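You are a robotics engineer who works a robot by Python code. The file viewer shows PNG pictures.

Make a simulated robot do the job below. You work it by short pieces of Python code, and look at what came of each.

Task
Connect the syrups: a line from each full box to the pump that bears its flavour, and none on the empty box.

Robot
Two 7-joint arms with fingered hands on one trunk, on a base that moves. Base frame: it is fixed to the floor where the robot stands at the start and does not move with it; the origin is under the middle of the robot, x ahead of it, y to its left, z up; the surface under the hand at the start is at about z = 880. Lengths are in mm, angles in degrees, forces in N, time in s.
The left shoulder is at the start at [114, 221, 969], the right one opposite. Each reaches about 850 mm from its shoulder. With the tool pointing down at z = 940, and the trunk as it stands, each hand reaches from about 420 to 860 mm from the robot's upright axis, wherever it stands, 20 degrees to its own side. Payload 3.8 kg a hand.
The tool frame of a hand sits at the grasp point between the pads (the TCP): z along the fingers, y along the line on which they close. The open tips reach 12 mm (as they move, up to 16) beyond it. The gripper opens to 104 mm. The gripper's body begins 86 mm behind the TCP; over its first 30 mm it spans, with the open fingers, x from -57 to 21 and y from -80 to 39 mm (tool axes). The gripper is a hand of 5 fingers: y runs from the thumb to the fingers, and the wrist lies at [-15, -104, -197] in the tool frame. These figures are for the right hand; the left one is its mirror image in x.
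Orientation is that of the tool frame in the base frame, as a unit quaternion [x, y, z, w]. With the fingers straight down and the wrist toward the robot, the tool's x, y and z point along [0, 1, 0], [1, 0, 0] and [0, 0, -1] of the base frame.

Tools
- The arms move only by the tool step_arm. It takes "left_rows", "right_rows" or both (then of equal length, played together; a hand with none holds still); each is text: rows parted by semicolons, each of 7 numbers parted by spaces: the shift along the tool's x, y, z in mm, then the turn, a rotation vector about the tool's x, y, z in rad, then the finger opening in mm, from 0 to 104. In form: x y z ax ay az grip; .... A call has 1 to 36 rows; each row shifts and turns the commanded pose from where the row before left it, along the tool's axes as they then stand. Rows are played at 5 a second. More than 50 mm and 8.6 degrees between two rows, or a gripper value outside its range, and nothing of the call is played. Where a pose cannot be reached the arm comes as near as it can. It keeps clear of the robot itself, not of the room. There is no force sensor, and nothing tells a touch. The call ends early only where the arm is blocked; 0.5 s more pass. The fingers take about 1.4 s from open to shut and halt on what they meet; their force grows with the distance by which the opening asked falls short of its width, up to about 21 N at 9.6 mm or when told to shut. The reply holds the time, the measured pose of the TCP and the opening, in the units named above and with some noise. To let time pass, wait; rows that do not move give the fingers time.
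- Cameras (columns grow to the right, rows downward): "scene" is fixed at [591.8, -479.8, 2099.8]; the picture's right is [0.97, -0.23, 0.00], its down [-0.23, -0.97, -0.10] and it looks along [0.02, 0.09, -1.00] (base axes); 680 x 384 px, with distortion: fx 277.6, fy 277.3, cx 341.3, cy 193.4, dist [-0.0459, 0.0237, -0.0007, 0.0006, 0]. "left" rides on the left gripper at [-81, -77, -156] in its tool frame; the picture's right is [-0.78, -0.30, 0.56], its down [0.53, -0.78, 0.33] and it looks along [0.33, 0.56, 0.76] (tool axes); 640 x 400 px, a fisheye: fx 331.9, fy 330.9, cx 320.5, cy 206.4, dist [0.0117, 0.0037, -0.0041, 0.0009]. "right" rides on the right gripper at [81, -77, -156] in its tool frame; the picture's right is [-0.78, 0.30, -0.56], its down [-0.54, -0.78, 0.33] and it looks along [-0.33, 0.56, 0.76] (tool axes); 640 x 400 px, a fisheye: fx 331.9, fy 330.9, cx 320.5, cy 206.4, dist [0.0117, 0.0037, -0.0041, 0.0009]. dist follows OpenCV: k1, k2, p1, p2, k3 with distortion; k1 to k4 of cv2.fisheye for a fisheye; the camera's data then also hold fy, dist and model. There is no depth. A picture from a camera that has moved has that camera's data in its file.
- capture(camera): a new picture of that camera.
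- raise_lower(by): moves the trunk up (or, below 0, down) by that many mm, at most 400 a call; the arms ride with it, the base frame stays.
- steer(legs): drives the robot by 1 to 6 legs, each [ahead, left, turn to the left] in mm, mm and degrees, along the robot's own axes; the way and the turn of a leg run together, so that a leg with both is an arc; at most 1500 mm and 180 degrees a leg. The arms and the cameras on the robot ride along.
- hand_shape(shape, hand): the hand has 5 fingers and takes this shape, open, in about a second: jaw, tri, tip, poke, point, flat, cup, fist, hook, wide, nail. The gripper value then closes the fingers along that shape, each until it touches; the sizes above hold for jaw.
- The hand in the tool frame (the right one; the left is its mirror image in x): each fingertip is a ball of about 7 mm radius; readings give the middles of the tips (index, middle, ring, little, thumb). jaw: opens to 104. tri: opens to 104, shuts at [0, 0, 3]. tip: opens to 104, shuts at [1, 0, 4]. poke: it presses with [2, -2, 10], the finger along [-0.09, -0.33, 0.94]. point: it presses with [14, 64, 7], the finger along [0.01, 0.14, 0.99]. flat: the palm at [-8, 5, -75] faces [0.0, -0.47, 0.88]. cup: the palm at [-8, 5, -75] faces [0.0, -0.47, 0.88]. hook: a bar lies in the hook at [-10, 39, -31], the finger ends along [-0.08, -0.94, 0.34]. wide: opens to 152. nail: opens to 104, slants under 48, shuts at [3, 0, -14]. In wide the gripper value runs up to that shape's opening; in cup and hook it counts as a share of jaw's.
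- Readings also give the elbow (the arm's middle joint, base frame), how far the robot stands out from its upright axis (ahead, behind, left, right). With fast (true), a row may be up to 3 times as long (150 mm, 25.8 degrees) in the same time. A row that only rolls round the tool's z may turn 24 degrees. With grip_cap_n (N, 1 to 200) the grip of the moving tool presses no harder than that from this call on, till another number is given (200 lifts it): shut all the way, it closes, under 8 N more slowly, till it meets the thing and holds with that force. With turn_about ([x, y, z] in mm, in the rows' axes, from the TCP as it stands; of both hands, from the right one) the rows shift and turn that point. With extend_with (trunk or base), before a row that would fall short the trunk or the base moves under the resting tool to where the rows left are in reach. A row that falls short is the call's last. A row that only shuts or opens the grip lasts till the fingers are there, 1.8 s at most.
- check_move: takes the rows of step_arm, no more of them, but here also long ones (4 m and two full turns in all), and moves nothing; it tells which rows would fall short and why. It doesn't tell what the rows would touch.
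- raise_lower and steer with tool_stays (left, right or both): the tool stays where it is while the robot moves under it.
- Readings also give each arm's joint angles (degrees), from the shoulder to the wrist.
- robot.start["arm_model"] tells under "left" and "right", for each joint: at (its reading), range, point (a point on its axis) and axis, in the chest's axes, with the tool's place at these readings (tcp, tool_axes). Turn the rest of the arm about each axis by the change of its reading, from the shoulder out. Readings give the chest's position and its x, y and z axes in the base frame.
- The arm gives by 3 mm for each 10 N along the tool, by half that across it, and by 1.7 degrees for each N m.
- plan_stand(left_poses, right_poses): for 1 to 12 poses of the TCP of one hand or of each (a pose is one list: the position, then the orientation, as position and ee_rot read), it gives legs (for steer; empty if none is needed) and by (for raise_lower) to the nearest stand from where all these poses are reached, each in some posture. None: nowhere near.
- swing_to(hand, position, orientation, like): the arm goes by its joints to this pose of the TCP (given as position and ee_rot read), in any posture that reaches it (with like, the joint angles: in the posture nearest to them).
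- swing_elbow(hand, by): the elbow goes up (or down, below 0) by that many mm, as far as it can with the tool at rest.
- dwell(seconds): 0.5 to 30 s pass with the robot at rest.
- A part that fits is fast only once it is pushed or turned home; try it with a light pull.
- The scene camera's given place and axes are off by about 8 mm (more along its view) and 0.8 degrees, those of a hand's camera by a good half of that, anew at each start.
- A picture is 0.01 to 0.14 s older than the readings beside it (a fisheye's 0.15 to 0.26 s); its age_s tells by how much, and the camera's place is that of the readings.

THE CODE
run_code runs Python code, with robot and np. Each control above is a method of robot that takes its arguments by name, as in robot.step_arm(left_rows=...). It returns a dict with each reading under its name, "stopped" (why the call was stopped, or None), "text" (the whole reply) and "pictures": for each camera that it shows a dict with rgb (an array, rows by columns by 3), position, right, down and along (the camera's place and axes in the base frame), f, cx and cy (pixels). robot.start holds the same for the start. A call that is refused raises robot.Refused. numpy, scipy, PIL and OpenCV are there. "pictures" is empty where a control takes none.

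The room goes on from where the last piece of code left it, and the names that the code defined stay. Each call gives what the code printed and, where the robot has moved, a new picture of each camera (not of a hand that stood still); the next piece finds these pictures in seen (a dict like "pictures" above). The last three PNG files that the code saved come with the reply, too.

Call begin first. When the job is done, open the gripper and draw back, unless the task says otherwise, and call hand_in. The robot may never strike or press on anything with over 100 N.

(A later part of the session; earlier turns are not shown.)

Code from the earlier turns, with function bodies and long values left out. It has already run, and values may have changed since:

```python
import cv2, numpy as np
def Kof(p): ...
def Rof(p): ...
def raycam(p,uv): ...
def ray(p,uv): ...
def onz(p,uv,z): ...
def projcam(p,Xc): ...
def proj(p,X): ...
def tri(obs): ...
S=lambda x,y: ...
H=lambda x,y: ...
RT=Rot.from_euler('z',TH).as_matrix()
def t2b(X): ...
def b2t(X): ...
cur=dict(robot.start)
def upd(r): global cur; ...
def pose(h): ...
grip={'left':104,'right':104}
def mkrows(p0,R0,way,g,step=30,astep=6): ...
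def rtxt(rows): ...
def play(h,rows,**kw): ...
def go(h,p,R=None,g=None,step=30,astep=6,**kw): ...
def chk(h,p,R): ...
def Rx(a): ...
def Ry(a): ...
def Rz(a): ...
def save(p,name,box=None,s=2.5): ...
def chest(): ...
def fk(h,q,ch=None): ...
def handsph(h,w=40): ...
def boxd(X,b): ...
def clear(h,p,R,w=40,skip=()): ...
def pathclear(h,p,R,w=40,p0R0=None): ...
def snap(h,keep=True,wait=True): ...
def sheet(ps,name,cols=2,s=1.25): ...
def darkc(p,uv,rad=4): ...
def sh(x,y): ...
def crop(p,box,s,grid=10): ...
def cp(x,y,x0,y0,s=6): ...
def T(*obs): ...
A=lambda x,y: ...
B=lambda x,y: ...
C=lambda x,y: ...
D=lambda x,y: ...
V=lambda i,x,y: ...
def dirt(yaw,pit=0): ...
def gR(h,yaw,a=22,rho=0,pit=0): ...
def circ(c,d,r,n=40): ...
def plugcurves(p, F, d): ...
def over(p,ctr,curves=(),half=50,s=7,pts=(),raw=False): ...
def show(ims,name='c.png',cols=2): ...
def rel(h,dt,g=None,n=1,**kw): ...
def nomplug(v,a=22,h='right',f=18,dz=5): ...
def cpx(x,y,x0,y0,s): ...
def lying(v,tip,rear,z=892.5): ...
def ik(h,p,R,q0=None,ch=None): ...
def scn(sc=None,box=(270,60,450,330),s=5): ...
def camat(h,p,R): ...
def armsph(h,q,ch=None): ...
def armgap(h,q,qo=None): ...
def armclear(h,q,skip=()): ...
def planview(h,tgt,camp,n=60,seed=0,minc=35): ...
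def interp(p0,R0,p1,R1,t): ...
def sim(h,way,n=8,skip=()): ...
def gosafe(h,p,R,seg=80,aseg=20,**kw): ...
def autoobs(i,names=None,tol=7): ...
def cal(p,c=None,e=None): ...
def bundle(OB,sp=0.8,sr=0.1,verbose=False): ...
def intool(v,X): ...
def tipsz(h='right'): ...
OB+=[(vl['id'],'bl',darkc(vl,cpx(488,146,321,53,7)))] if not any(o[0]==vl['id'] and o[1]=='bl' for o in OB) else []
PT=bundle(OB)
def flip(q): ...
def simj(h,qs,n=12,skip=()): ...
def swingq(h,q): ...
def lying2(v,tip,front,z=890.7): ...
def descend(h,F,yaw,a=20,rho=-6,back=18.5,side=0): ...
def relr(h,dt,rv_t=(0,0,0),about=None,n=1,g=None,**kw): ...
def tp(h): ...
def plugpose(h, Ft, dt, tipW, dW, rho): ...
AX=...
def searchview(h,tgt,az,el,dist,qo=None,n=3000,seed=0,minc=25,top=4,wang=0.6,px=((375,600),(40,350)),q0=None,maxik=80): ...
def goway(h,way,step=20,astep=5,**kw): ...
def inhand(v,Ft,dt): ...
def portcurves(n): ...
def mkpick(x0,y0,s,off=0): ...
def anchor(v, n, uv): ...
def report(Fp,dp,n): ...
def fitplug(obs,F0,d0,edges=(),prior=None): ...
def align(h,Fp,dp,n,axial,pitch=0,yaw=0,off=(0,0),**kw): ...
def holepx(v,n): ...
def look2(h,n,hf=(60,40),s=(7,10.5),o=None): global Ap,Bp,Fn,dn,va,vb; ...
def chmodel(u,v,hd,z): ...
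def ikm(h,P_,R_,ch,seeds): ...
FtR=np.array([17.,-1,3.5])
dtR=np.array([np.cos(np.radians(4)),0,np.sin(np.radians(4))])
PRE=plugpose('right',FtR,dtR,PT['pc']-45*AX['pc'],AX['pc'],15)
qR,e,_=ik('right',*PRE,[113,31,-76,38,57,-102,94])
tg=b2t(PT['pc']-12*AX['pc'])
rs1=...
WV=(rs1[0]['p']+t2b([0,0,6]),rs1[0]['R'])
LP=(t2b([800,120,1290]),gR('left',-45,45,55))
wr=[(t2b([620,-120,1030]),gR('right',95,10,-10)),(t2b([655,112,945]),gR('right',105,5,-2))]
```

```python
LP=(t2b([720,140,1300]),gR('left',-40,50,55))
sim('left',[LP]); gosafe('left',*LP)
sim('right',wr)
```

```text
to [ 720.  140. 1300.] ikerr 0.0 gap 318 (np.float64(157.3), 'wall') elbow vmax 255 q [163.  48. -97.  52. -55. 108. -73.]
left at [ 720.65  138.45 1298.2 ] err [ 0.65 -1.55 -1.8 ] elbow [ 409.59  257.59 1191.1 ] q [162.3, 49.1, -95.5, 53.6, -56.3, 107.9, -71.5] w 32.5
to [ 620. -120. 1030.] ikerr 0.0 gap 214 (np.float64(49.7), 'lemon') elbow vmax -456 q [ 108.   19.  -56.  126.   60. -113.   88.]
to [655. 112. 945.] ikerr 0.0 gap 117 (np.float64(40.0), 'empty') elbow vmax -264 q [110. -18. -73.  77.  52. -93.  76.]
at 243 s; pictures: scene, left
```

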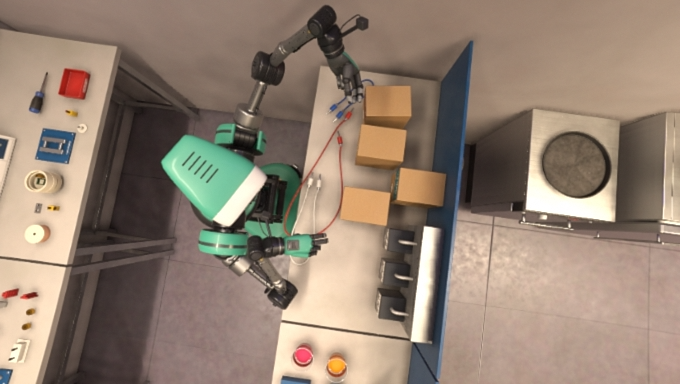

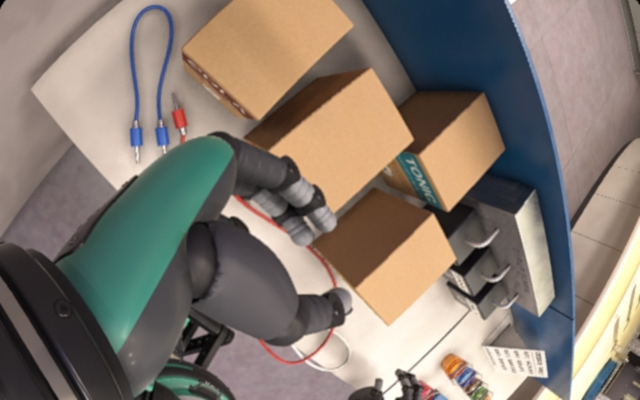

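```python
goway('right',wr,step=30,astep=6)
v=snap('right'); OB+=autoobs(v['id'])
F=np.array([663,132,890.7]);yaw=108
def lookplug(v,F,yaw,half=60,s=7):
    global Ap
    c=proj(cal(v),t2b(F))[0]; Ap=mkpick(int(np.clip(c[0]-half,0,640-2*half)),int(np.clip(c[1]-half,0,400-2*half)),s)
    show([over(v,t2b(F),plugcurves(cal(v),t2b(F),t2b(dirt(yaw))),half=half,s=s,pts=v['tp']+v['tips'][[0,1,4]]@v['tR'].T)])
lookplug(v,F,yaw)
```

```text
right at [ 629.8   -77.77 1017.1 ] err [ -25.2  -189.77   72.1 ] ang 10.78 elbow [ 568.11 -449.46 1107.8 ] q [123.5, 19.0, -70.8, 119.2, 68.7, -98.8, 92.8]
crop origin 37 107 scale 7
at 246 s; pictures: scene, right, c.png
```

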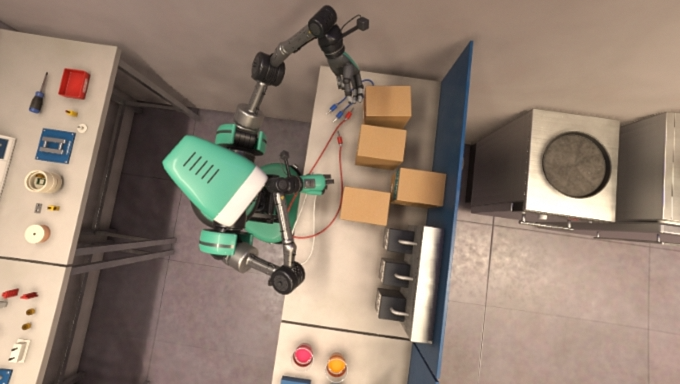

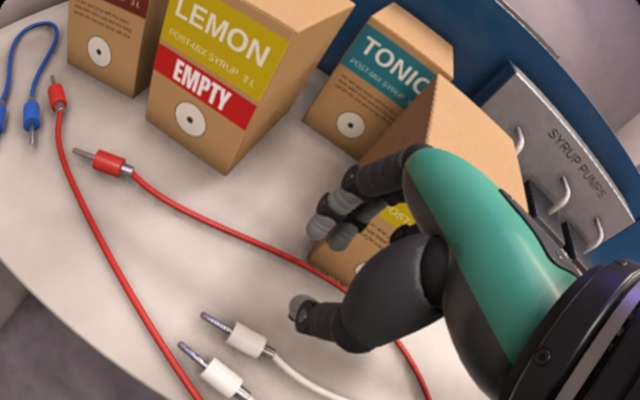

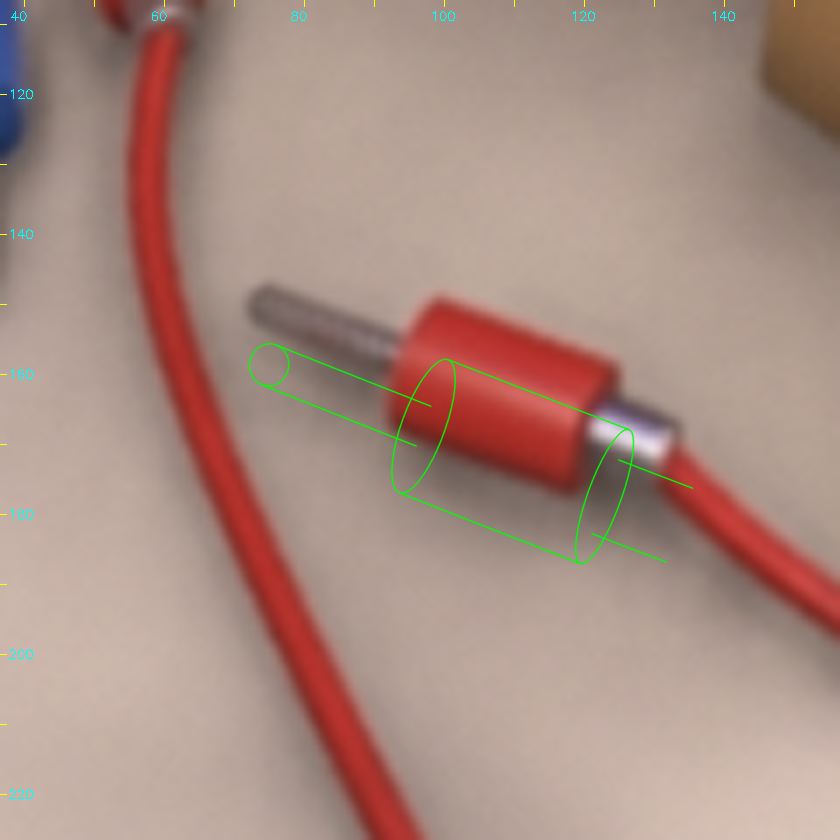

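```python
_upd=upd
def upd(r):
    _upd(r)
    t=r.get('text','')
    extra=[l for l in t.split('\n') if not any(l.startswith(k) for k in ('time_s','left_','right_','trunk travel','robot x','stands out','chest '))]
    if extra: print('NOTE:',extra)
    return r
F,yaw=lying(v,Ap(270,305),Ap(592,427),z=890.7); print(F,yaw)
print(chk('right',*wr[1]))
pg=F-18*dirt(yaw); pg[2]=893
print(chk('right',t2b(pg),gR('right',yaw,5,-2)))
```

```text
len 55.69764034422302
[670.57 141.07 890.7 ] 108.6390896051974
right hand would fall short: row 1 (row 1: the arm would meet the robot's body; short by 41.0 mm and 2.0 degrees; another posture of the arm reaches the last pose; with extend_with the robot looks for a place from which the rows are in reach)
right fingertips at the last pose, as now bent (base frame): [[674.0, -124.0, 942.0], [673.0, -139.0, 941.0], [637.0, -158.0, 997.0], [635.0, -169.0, 1003.0], [625.0, -126.0, 941.0]]
every row is in reach
right fingertips at the last pose, as now bent (base frame): [[698.0, -119.0, 890.0], [698.0, -135.0, 889.0], [663.0, -155.0, 945.0], [662.0, -167.0, 951.0], [649.0, -125.0, 889.0]]
at 246 s; pictures: scene
```

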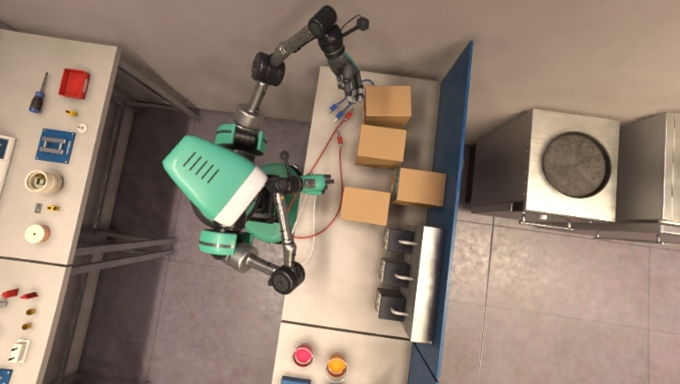

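```python
def chkway(h,way,step=20,astep=5):
    p0,R0=pose(h); rows=mkrows(p0,R0,way,grip[h],step,astep)
    if len(rows)>36: rows=mkrows(p0,R0,way,grip[h],50,8.5)
    if len(rows)>36: rows=mkrows(p0,R0,way,grip[h],100,17)
    t=robot.check_move(**{h+'_rows':rtxt(rows)})['text'].split('\n')[0]
    ok=t.startswith('every row')
    if not ok: print('CHECK:',len(rows),'rows',t)
    return ok
_goway=goway
def goway(h,way,step=20,astep=5,**kw):
    if not chkway(h,way,step,astep): raise RuntimeError('not in reach')
    return _goway(h,way,step,astep,**kw)
hov=pg.copy(); hov[2]=935
wr=[(t2b([650,-40,960]),gR('right',97,8,-2)),(t2b(hov),gR('right',yaw,5,-2))]
sim('right',wr,skip=('table',))
goway('right',wr)
v=snap('right'); lookplug(v,F,yaw)
```

```text
to [650. -40. 960.] ikerr 0.0 gap 183 (np.float64(23.3), 'lemon') elbow vmax -416 q [119.  12. -77. 110.  66. -94.  92.]
to [676.32 124.01 935.  ] ikerr 0.0 gap 135 (np.float64(18.7), 'empty') elbow vmax -267 q [119. -17. -82.  71.  63. -81.  74.]
NOTE: ["right joints allow a turn about the tool's z of: [10.0, -100.0]"]
right at [671.9  122.31 933.  ] err [-4.43 -1.7  -2.  ] ang 0.17 elbow [ 550.81 -269.62 1095.  ] q [122.2, -16.6, -86.1, 72.6, 67.8, -78.3, 76.7]
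NOTE: ['taken']
crop origin 207 205 scale 7
at 249 s; pictures: scene, right, c.png
```

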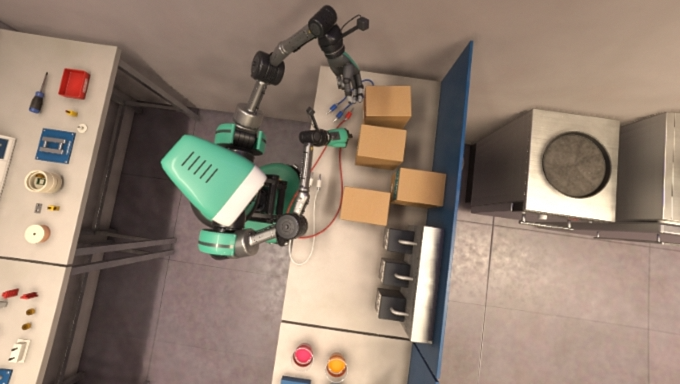

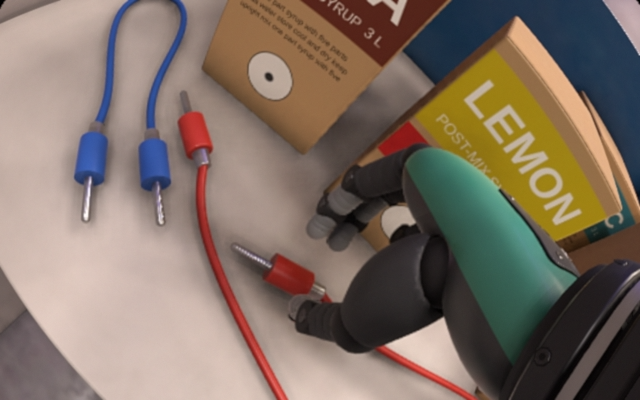

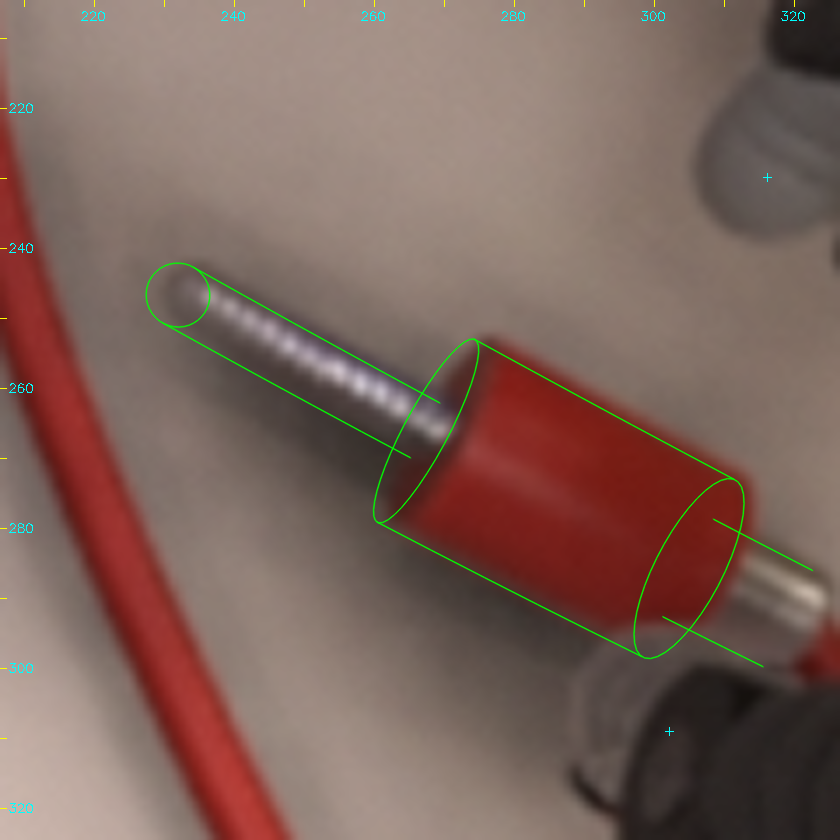

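```python
def upd(r):
    _upd(r)
    extra=[l for l in r.get('text','').split('\n') if not any(l.startswith(k) for k in ('time_s','left_','right_','trunk travel','robot x','stands out','chest ','taken','left joints allow','right joints allow'))]
    if extra: print('NOTE:',extra)
    return r
F=F-1.0*dirt(yaw)+0.3*dirt(yaw-90)
def descend(h,F,yaw,a=5,rho=-2,back=16.5,side=0,zt=891.5):
    Rg=gR(h,yaw,a,rho); pg=F-back*dirt(yaw)+side*dirt(yaw+90); pg[2]=915
    go(h,t2b(pg),Rg,step=10,astep=4); pg[2]=899
    e=pg-b2t(pose(h)[0]); rel(h,[e[0]*.7,e[1]*.7,e[2]],n=2)
    e=pg-b2t(pose(h)[0]); rel(h,[e[0]*.6,e[1]*.6,zt-899+e[2]*.6],n=2); print('tips z',tipsz(h),'err',pg[:2]-b2t(pose(h)[0])[:2])
descend('right',F,yaw)
v=snap('right',wait=False); lookplug(v,F,yaw)
```

```text
right at(t) [675.77 125.62 916.3 ] err [-0.68  1.04  1.3 ] ang 0.17 w 35.0 q [121.5, -17.0, -88.5, 72.0, 67.7, -76.1, 77.5]
right at(t) [677.68 125.39 899.6 ] moved [  1.91  -0.23 -16.7 ] w 35.0
right at(t) [677.88 123.75 892.3 ] moved [ 0.2  -1.64 -7.3 ] w 35.1
tips z [890.18 888.58 888.58] err [-1.43  0.83]
crop origin 233 196 scale 7
at 252 s; pictures: scene, right, c.png
```

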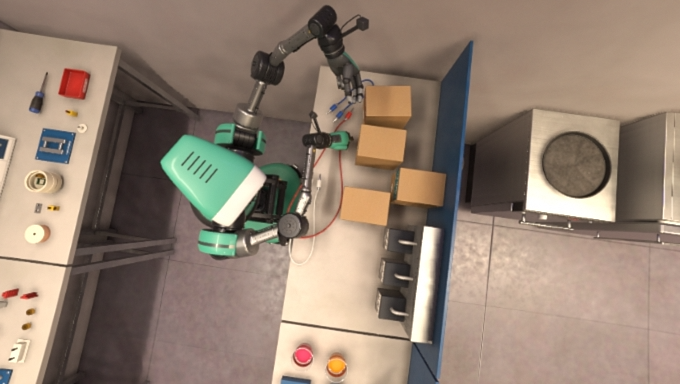

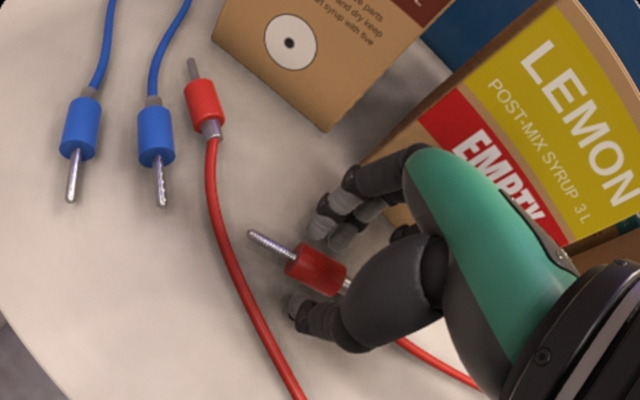

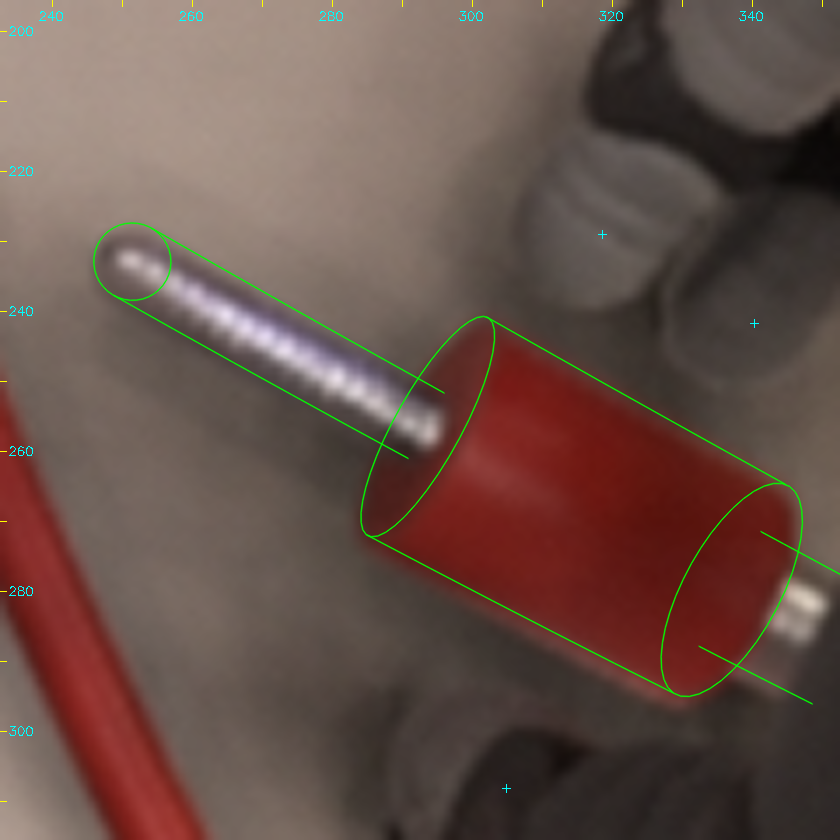

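```python
rel('right',1.2*dirt(yaw)+[-0.5,0,0])
play('right',[[0,0,0,0,0,0,23]])
play('right',[[0,0,0,0,0,0,0]],grip_cap_n=12); tp('right'); print(tipsz('right'))
rel('right',[-3,-6,18],n=2)
v=snap('right',wait=False); tp('right')
Fn,dn=inhand(v,np.array([16.5,-1,2.5]),dtR)
show([over(v,Fn,plugcurves(cal(v),Fn,dn),half=60,s=7,pts=v['tp']+v['tips'][[0,1,4]]@v['tR'].T)])
wr=[(t2b([650,40,945]),gR('right',98,5,0)),(t2b([640,-80,950]),gR('right',90,5,0)),(t2b([640,-260,960]),gR('right',75,5,5))]
wr2=[(t2b([700,-440,965]),gR('right',40,5,10)),(t2b([790,-530,940]),gR('right',10,5,15)),PRE]
sim('right',wr+wr2,skip=('table',)); print(chkway('right',wr+wr2))
```

```text
right at(t) [677.61 125.57 893.1 ] moved [-0.27  1.82  0.8 ] w 35.4
right w 21.7 [  8.2  15.4   3.4  -9.4  17.8   3.1   0.4 -14.    2.3] t 254.1
[890.64 889.53 889.88]
right at(t) [672.9  121.09 909.5 ] moved [-4.77 -5.15 16.8 ] w 20.5
right w 20.5 [  8.2  15.4   3.4  -8.   15.7   3.    0.2 -14.    1.5] t 255.0
crop origin 234 195 scale 7
to [650.  40. 945.] ikerr 0.0 gap 142 (np.float64(25.0), 'empty') elbow vmax -282 q [124.  -3. -85.  92.  71. -89.  91.]
to [640. -80. 950.] ikerr 0.0 gap 153 (np.float64(21.8), 'lemon') elbow vmax -347 q [125.  17. -83. 115.  73. -95.  99.]
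to [ 640. -260.  960.] ikerr 0.0 gap 215 (np.float64(19.3), 'lemon') elbow vmax -458 q [ 124.   50.  -79.  131.   82. -101.   96.]
to [ 700. -440.  965.] ikerr 0.0 gap 342 (np.float64(57.9), 'lemon') elbow vmax -597 q [ 124.   68.  -82.  118.   79. -108.   97.]
to [ 790. -530.  940.] ikerr 0.0 gap 342 (np.float64(66.6), 'pumps') elbow vmax -621 q [ 120.   60.  -86.   89.   73. -108.  106.]
to [ 823.14 -537.45  927.2 ] ikerr 0.0 gap 342 (np.float64(31.4), 'pumps') elbow vmax -595 q [ 119.   52.  -87.   76.   72. -109.  111.]
True
at 255 s; pictures: scene, right, c.png
```

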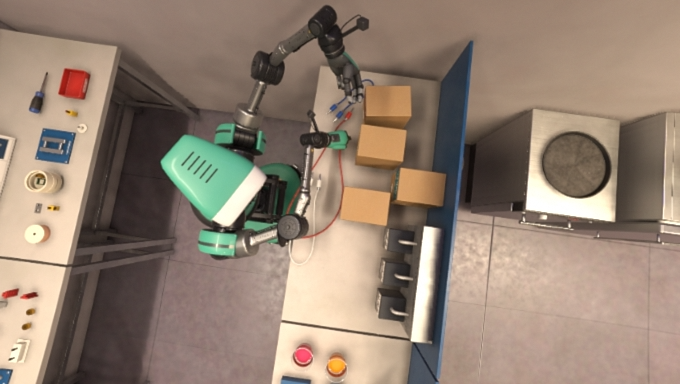

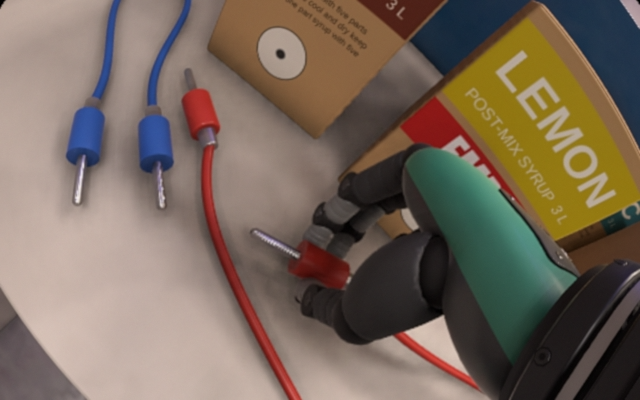

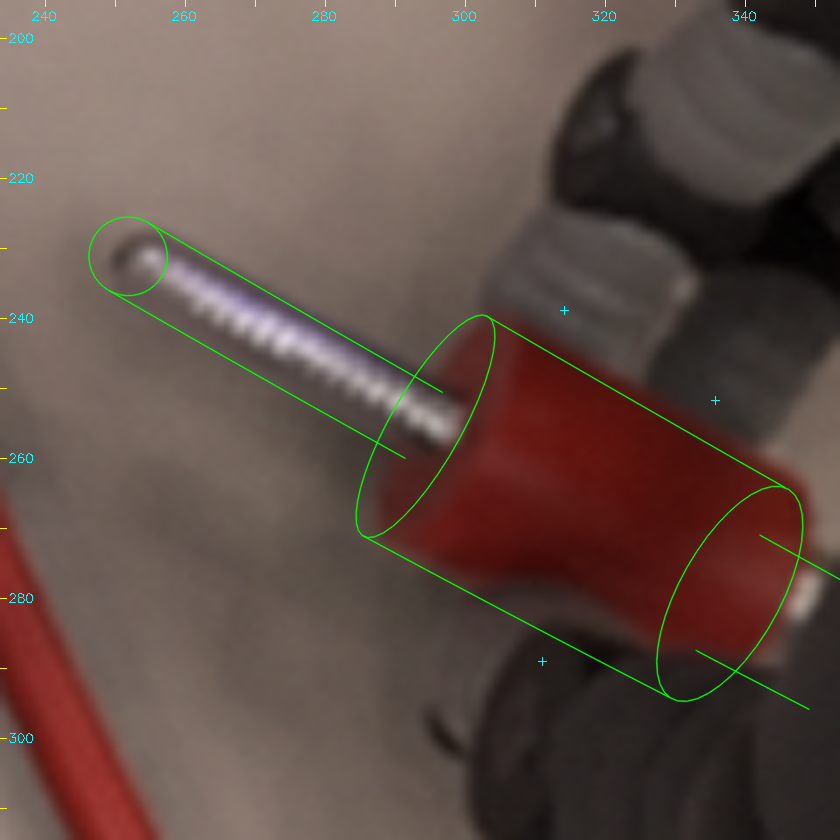

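```python
_goway('right',wr,step=25,astep=6); tp('right'); scn()
```

```text
right at [ 639.95 -260.46  960.6 ] err [-0.05 -0.46  0.6 ] ang 0.30 elbow [ 483.87 -591.38 1105.2 ] q [130.0, 50.4, -83.8, 131.0, 84.4, -97.4, 96.4]
right w 20.0 [  7.8  15.6   4.   -8.4  15.7   2.9   0.5 -15.1   2. ] t 259.0
at 259 s; pictures: scene, right, s.png
```

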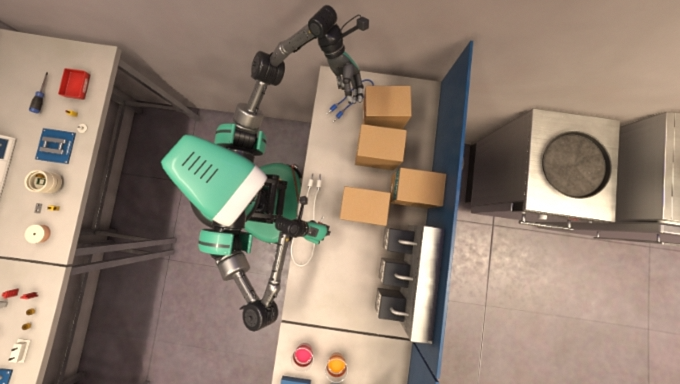

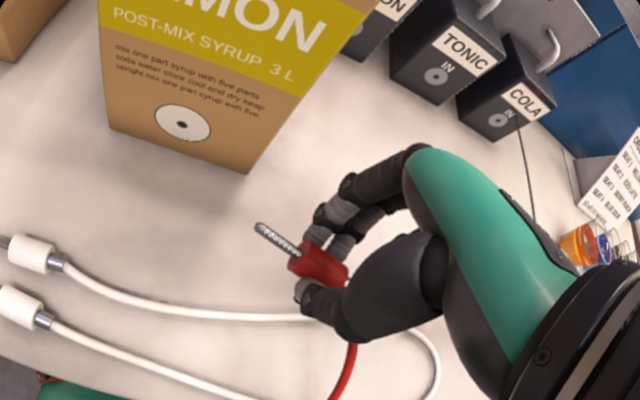

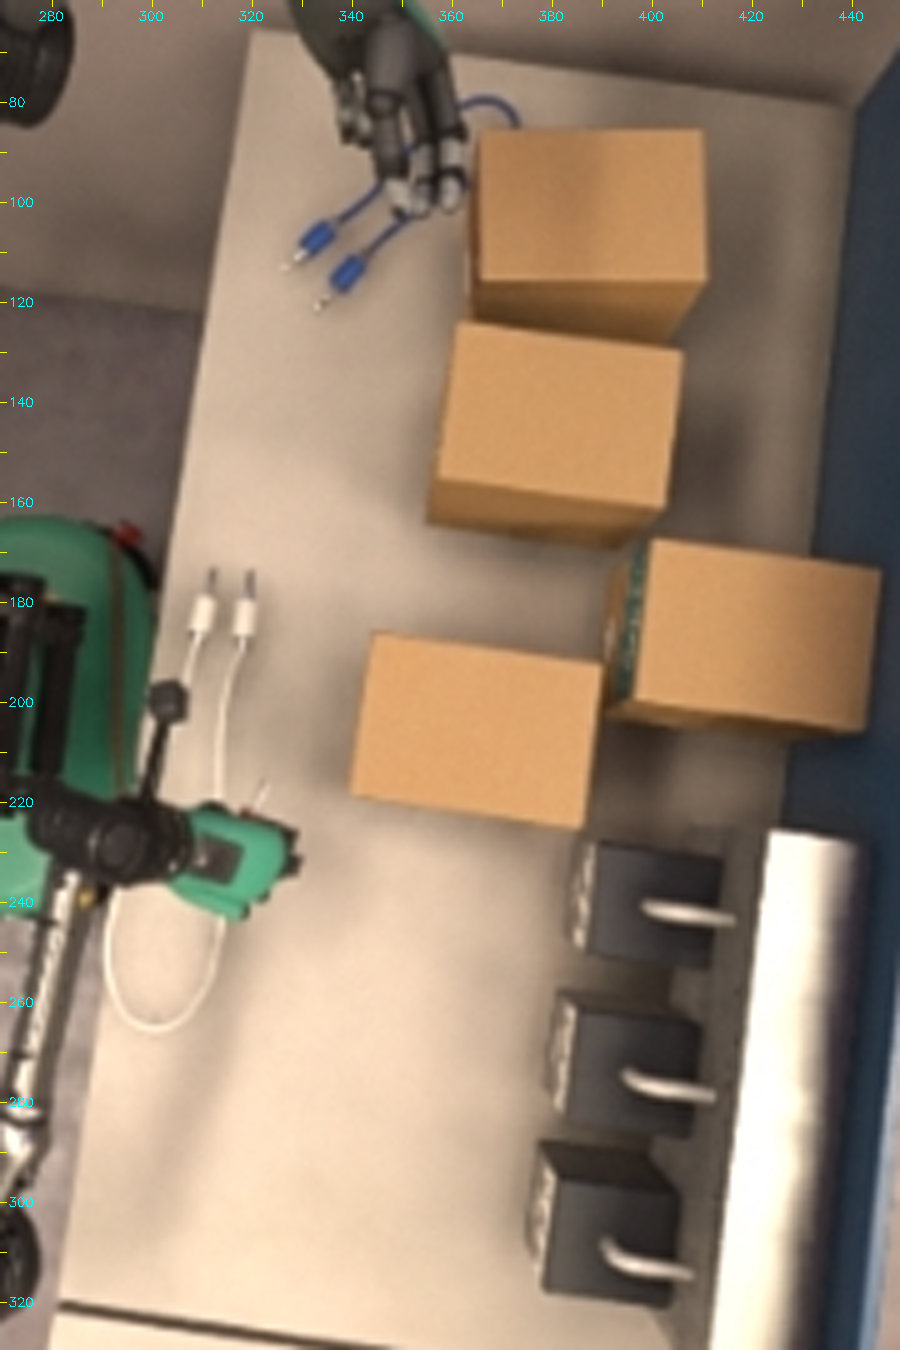

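```python
vl=robot.capture(camera='left')['pictures']['left']; vl['cam']='left'; save(vl,'l.png',s=2)
vr=robot.capture(camera='right')['pictures']['right']; vr['cam']='right'; vr['tp'],vr['tR']=pose('right')
Fn,dn=inhand(vr,np.array([15.5,0,2.5]),dtR)
show([over(vr,Fn,plugcurves(cal(vr),Fn,dn),half=60,s=7)])
sc=robot.capture(camera='scene')['pictures']['scene']
for z in (10,150,280): print(b2t(onz(sc,[(295,166),(293,190),(293,215)],z)))
print(b2t(onz(cal(vr),[(352,345),(335,398)],905)))
```

```text
crop origin 234 193 scale 7
[[ 317.06  124.     10.  ]
 [ 330.38  -60.77   10.  ]
 [ 359.32 -247.9    10.  ]]
[[ 344.35   99.89  150.  ]
 [ 356.78  -72.49  150.  ]
 [ 383.78 -247.09  150.  ]]
[[ 369.69   77.51  280.  ]
 [ 381.29  -83.39  280.  ]
 [ 406.49 -246.34  280.  ]]
[[ 598.03 -323.35  905.  ]
 [ 555.62 -313.98  905.  ]]
at 263 s; pictures: l.png, c.png
```

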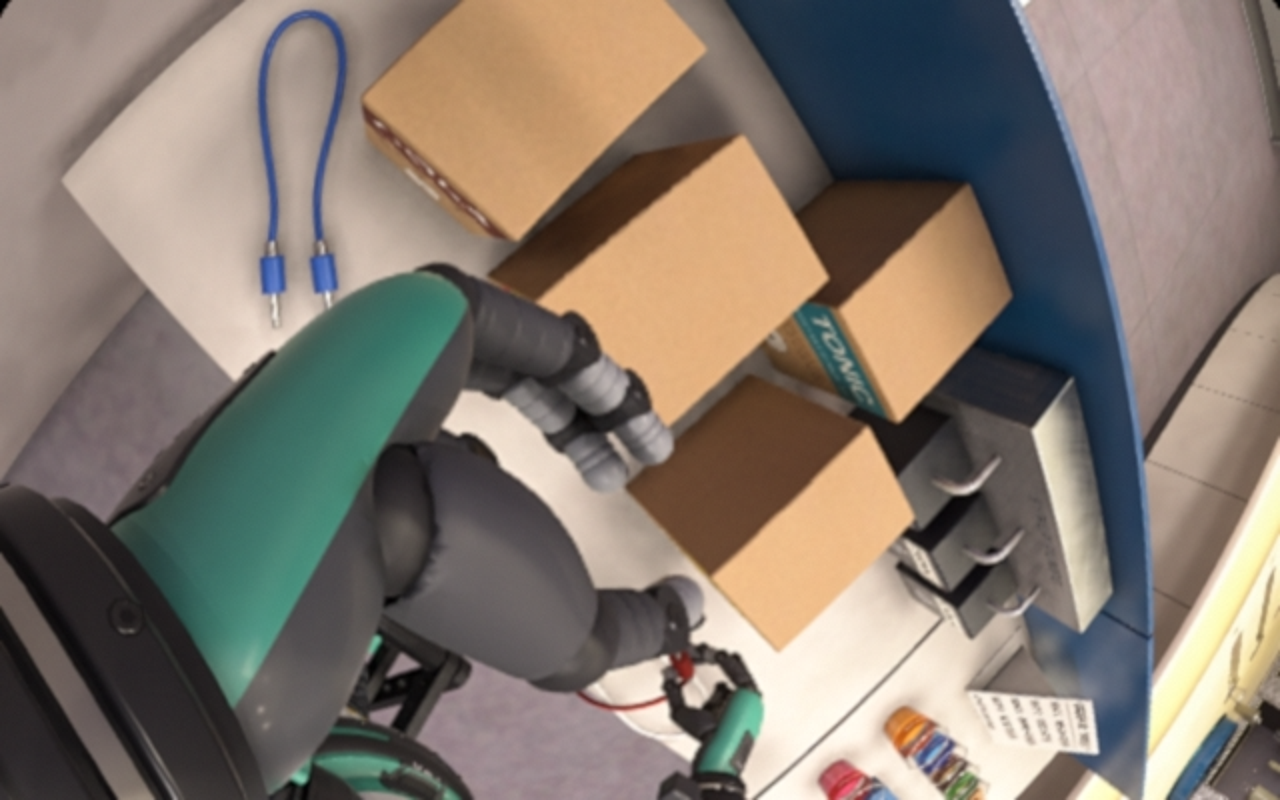

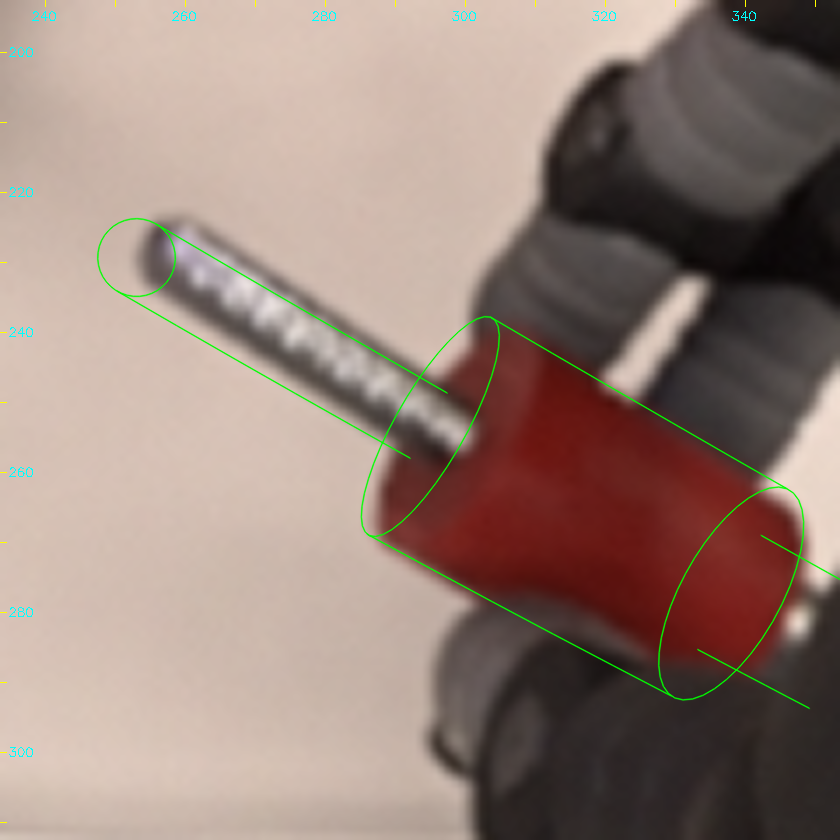

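```python
wr=[(t2b([660,-280,915]),gR('right',45,3,-2)),(t2b([665,-282,898]),gR('right',40,3,-2))]
goway('right',wr,step=15,astep=7)
e=np.array([665,-282,892.0])-b2t(pose('right')[0]); rel('right',[0,0,e[2]],n=2); tp('right'); print(tipsz('right'))
vr=snap('right',wait=False); Fn,dn=inhand(vr,np.array([15.5,0,2.5]),dtR)
show([over(vr,Fn,plugcurves(cal(vr),Fn,dn),half=60,s=7)]); scn()
```

```text
right at [ 666.18 -282.21  898.6 ] err [ 1.18 -0.21  0.6 ] ang 0.42 elbow [ 515.48 -530.29 1153.2 ] q [138.6, 35.8, -107.9, 125.7, 82.7, -103.4, 135.3]
right at(t) [ 666.6  -281.62  892.6 ] moved [ 0.42  0.59 -6.  ] w 19.7
right w 19.7 [  8.3  15.8   3.8  -8.4  15.7   2.9   0.6 -15.2   2. ] t 265.6
[889.82 889.9  890.05]
crop origin 232 189 scale 7
at 266 s; pictures: scene, right, c.png, s.png
```

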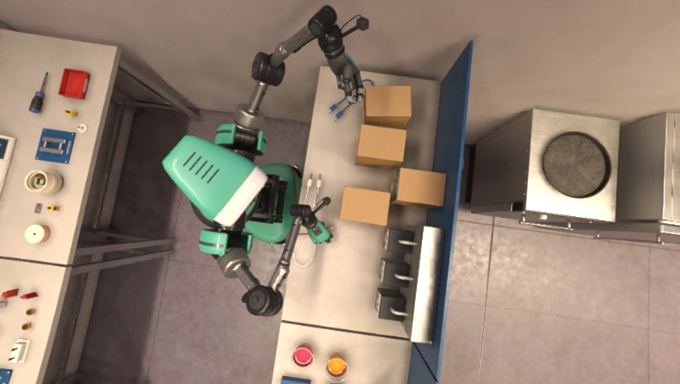

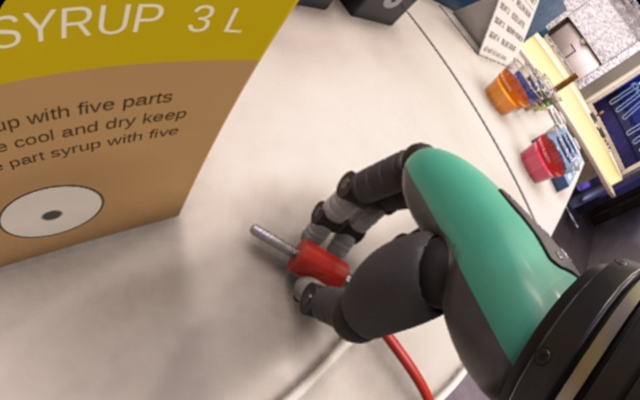

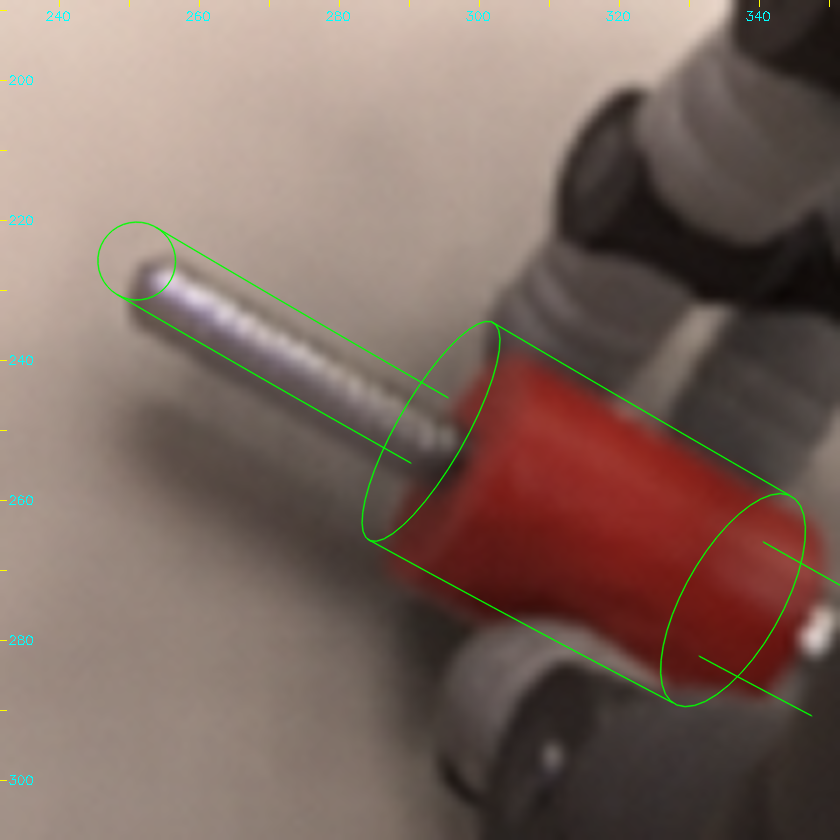

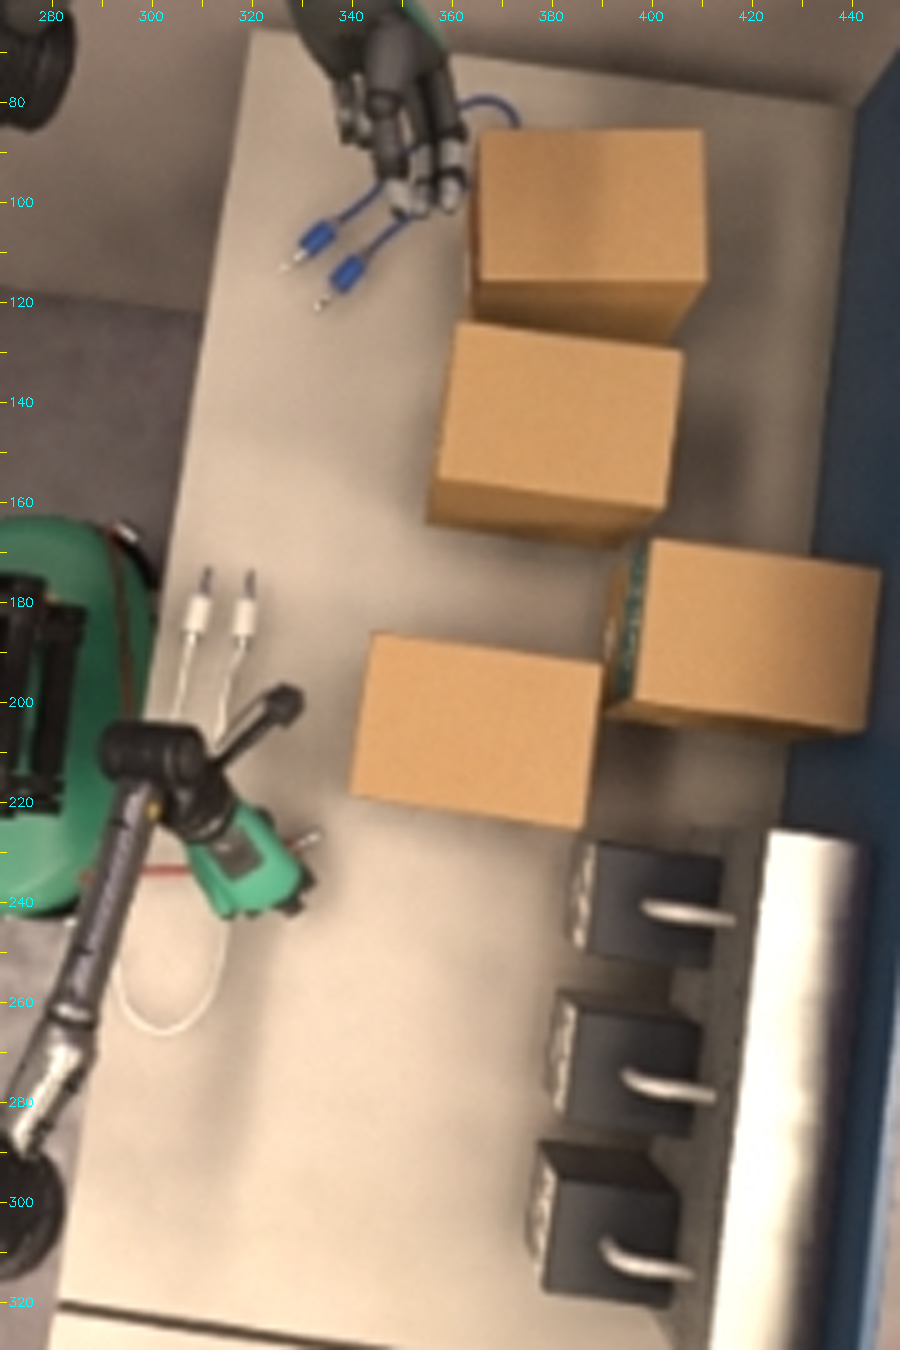

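```python
p0=pose('right')[0]
r=upd(robot.raise_lower(by=120,tool_stays='right')); print(b2t(pose('right')[0]-p0),cur['right_joint angles']); tp('right')
if not r['stopped']:
    r=upd(robot.raise_lower(by=125,tool_stays='right')); print(b2t(pose('right')[0]-p0),cur['right_joint angles']); tp('right')
print(b2t(cur['chest position']),cur['left_joint angles'],b2t(cur['left_position']),b2t(cur['left_elbow']))
scn(box=(180,120,400,300),s=5)
```

```text
[-1.13 -0.11 -1.2 ] [121.3, 25.7, -126.3, 116.5, 70.3, -86.1, 142.5]
right w 16.5 [  8.3  16.3   3.7 -10.1  14.4   3.5  -0.1 -14.2   1.7] t 271.8
[-1.44 -0.44 -1.3 ] [99.0, 16.5, -134.4, 99.3, 59.9, -75.6, 147.2]
right w 16.4 [  8.6  15.7   4.5  -8.7  14.8   3.7  -0.1 -14.2   1.7] t 274.4
[ 174.3  -166.92 1291.1 ] [128.9, 34.2, -64.3, 29.9, -84.7, 112.8, -82.2] [ 720.77  140.64 1544.4 ] [ 404.87  199.01 1458.2 ]
at 274 s; pictures: scene, left, s.png
```

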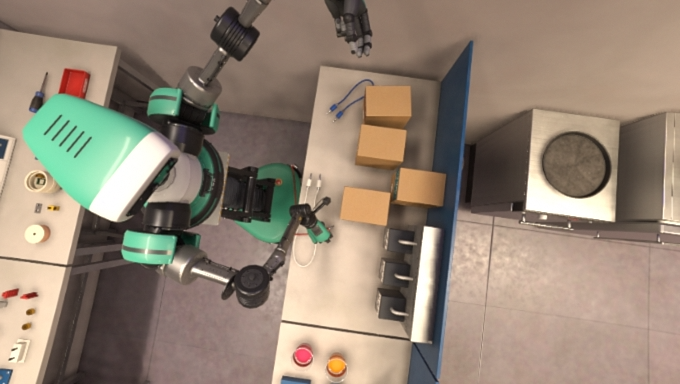

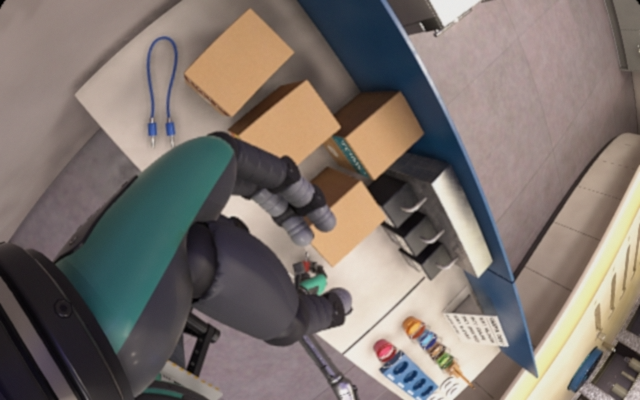

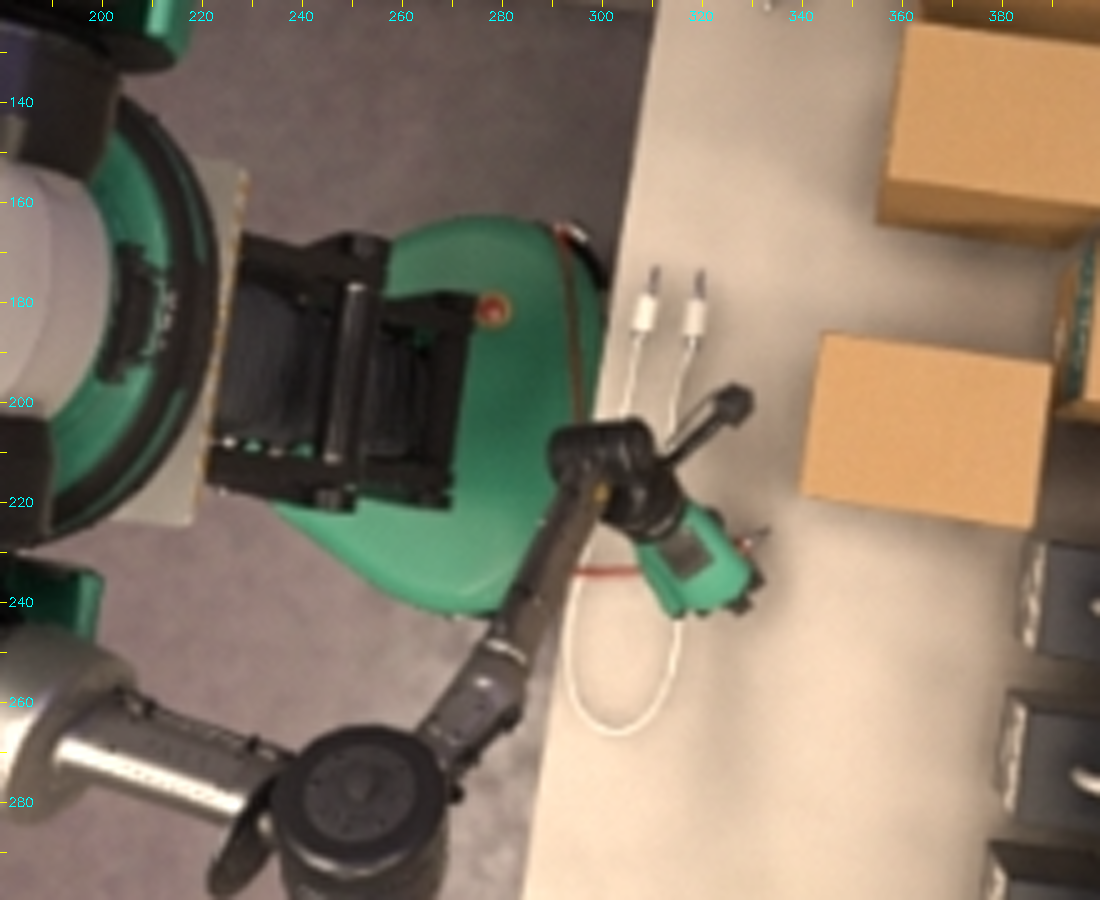

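```python
vr=snap('right',wait=False); Fn,dn=inhand(vr,np.array([15.5,0,2.5]),dtR)
show([over(vr,Fn,plugcurves(cal(vr),Fn,dn),half=60,s=7)])
def shake(h,az,dip=0):
    # thumb up, fingers toward azimuth az (table frame), dipped by dip
    z=dirt(az,-dip); up=np.array([0,0,1.]); up=up-z*(z@up); up/=np.linalg.norm(up); x=up if h=='right' else -up
    return RT@np.stack([x,np.cross(z,x),z],1)
wl=[(t2b([640,120,1300]),shake('left',-50,40)),(t2b([570,20,1040]),shake('left',-85,10)),(t2b([550,-345,1020]),shake('left',-90,0)),(t2b([520,-200,1200]),shake('left',-90,0)),(t2b([500,-55,1400]),shake('left',-90,0)),(t2b([510,-20,1520]),shake('left',-85,0)),(t2b([640,150,1520]),shake('left',-60,0))]
sim('left',wl); print(chkway('left',wl[:2]))
def pinR(elev,hd,zaz):
    x=dirt(hd,elev); z=dirt(zaz,0)*np.sin(np.radians(elev))+np.array([0,0,-1.])*np.cos(np.radians(elev)); z=z-x*(z@x); z/=np.linalg.norm(z)
    return RT@np.stack([x,np.cross(z,x),z],1)
wr=[(t2b([650,-295,950]),pinR(22,35,50)),(t2b([630,-315,1050]),pinR(50,35,65)),(t2b([600,-325,1250]),pinR(80,30,80)),(t2b([580,-325,1700]),pinR(88,20,80))]
sim('right',wr,skip=('table',)); print(chkway('right',wr))
```

```text
crop origin 234 192 scale 7
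to [ 640.  120. 1300.] ikerr 0.0 gap 322 (np.float64(83.9), 'wall') elbow vmax 348 q [  98.   96.  -71.  133. -106.   60.  -79.]
to [ 570.   20. 1040.] ikerr 0.0 gap 170 (np.float64(83.6), 'wall') elbow vmax 348 q [  45.   89.  -87.  119. -134.  -30.  -81.]
to [ 550. -345. 1020.] ikerr 0.0 gap -40 (np.float64(81.0), 'table') elbow vmax 342 q [  38.   28.  -87.  106.  -67.  -28. -164.]
to [ 520. -200. 1200.] ikerr 16.4 gap -64 (np.float64(103.5), 'table') elbow vmax 307 q [  83.   64. -110.  142.  -53.  -29. -148.]
to [ 500.  -55. 1400.] ikerr 47.5 gap 39 (np.float64(85.0), 'wall') elbow vmax 347 q [  48.  116.  -27.  142. -155.  -23.    3.]
to [ 510.  -20. 1520.] ikerr 18.0 gap 290 (np.float64(116.3), 'wall') elbow vmax 316 q [  50.  132.  -13.  133. -148.  -26.   19.]
to [ 640.  150. 1520.] ikerr 0.0 gap 342 (np.float64(154.7), 'wall') elbow vmax 277 q [  36.  132.  -19.  114. -154.  -18.   14.]
True
to [ 650. -295.  950.] ikerr 0.0 gap 342 (np.float64(34.4), 'lemon') elbow vmax -455 q [ 107.   34. -135.  120.   45.  -70.  164.]
to [ 630. -315. 1050.] ikerr 0.0 gap 342 (np.float64(90.6), 'lemon') elbow vmax -550 q [ 118.   74. -142.  139.   17.  -44.  162.]
to [ 600. -325. 1250.] ikerr 2.1 gap 342 (np.float64(112.6), 'lemon') elbow vmax -672 q [ 127.  106. -126.  140.   99.  -16.   75.]
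to [ 580. -325. 1700.] ikerr 0.0 gap 342 (np.float64(251.0), 'lemon') elbow vmax -634 q [155.  63. -93.  92. 124. -51.  95.]
True
at 274 s; pictures: scene, c.png
```

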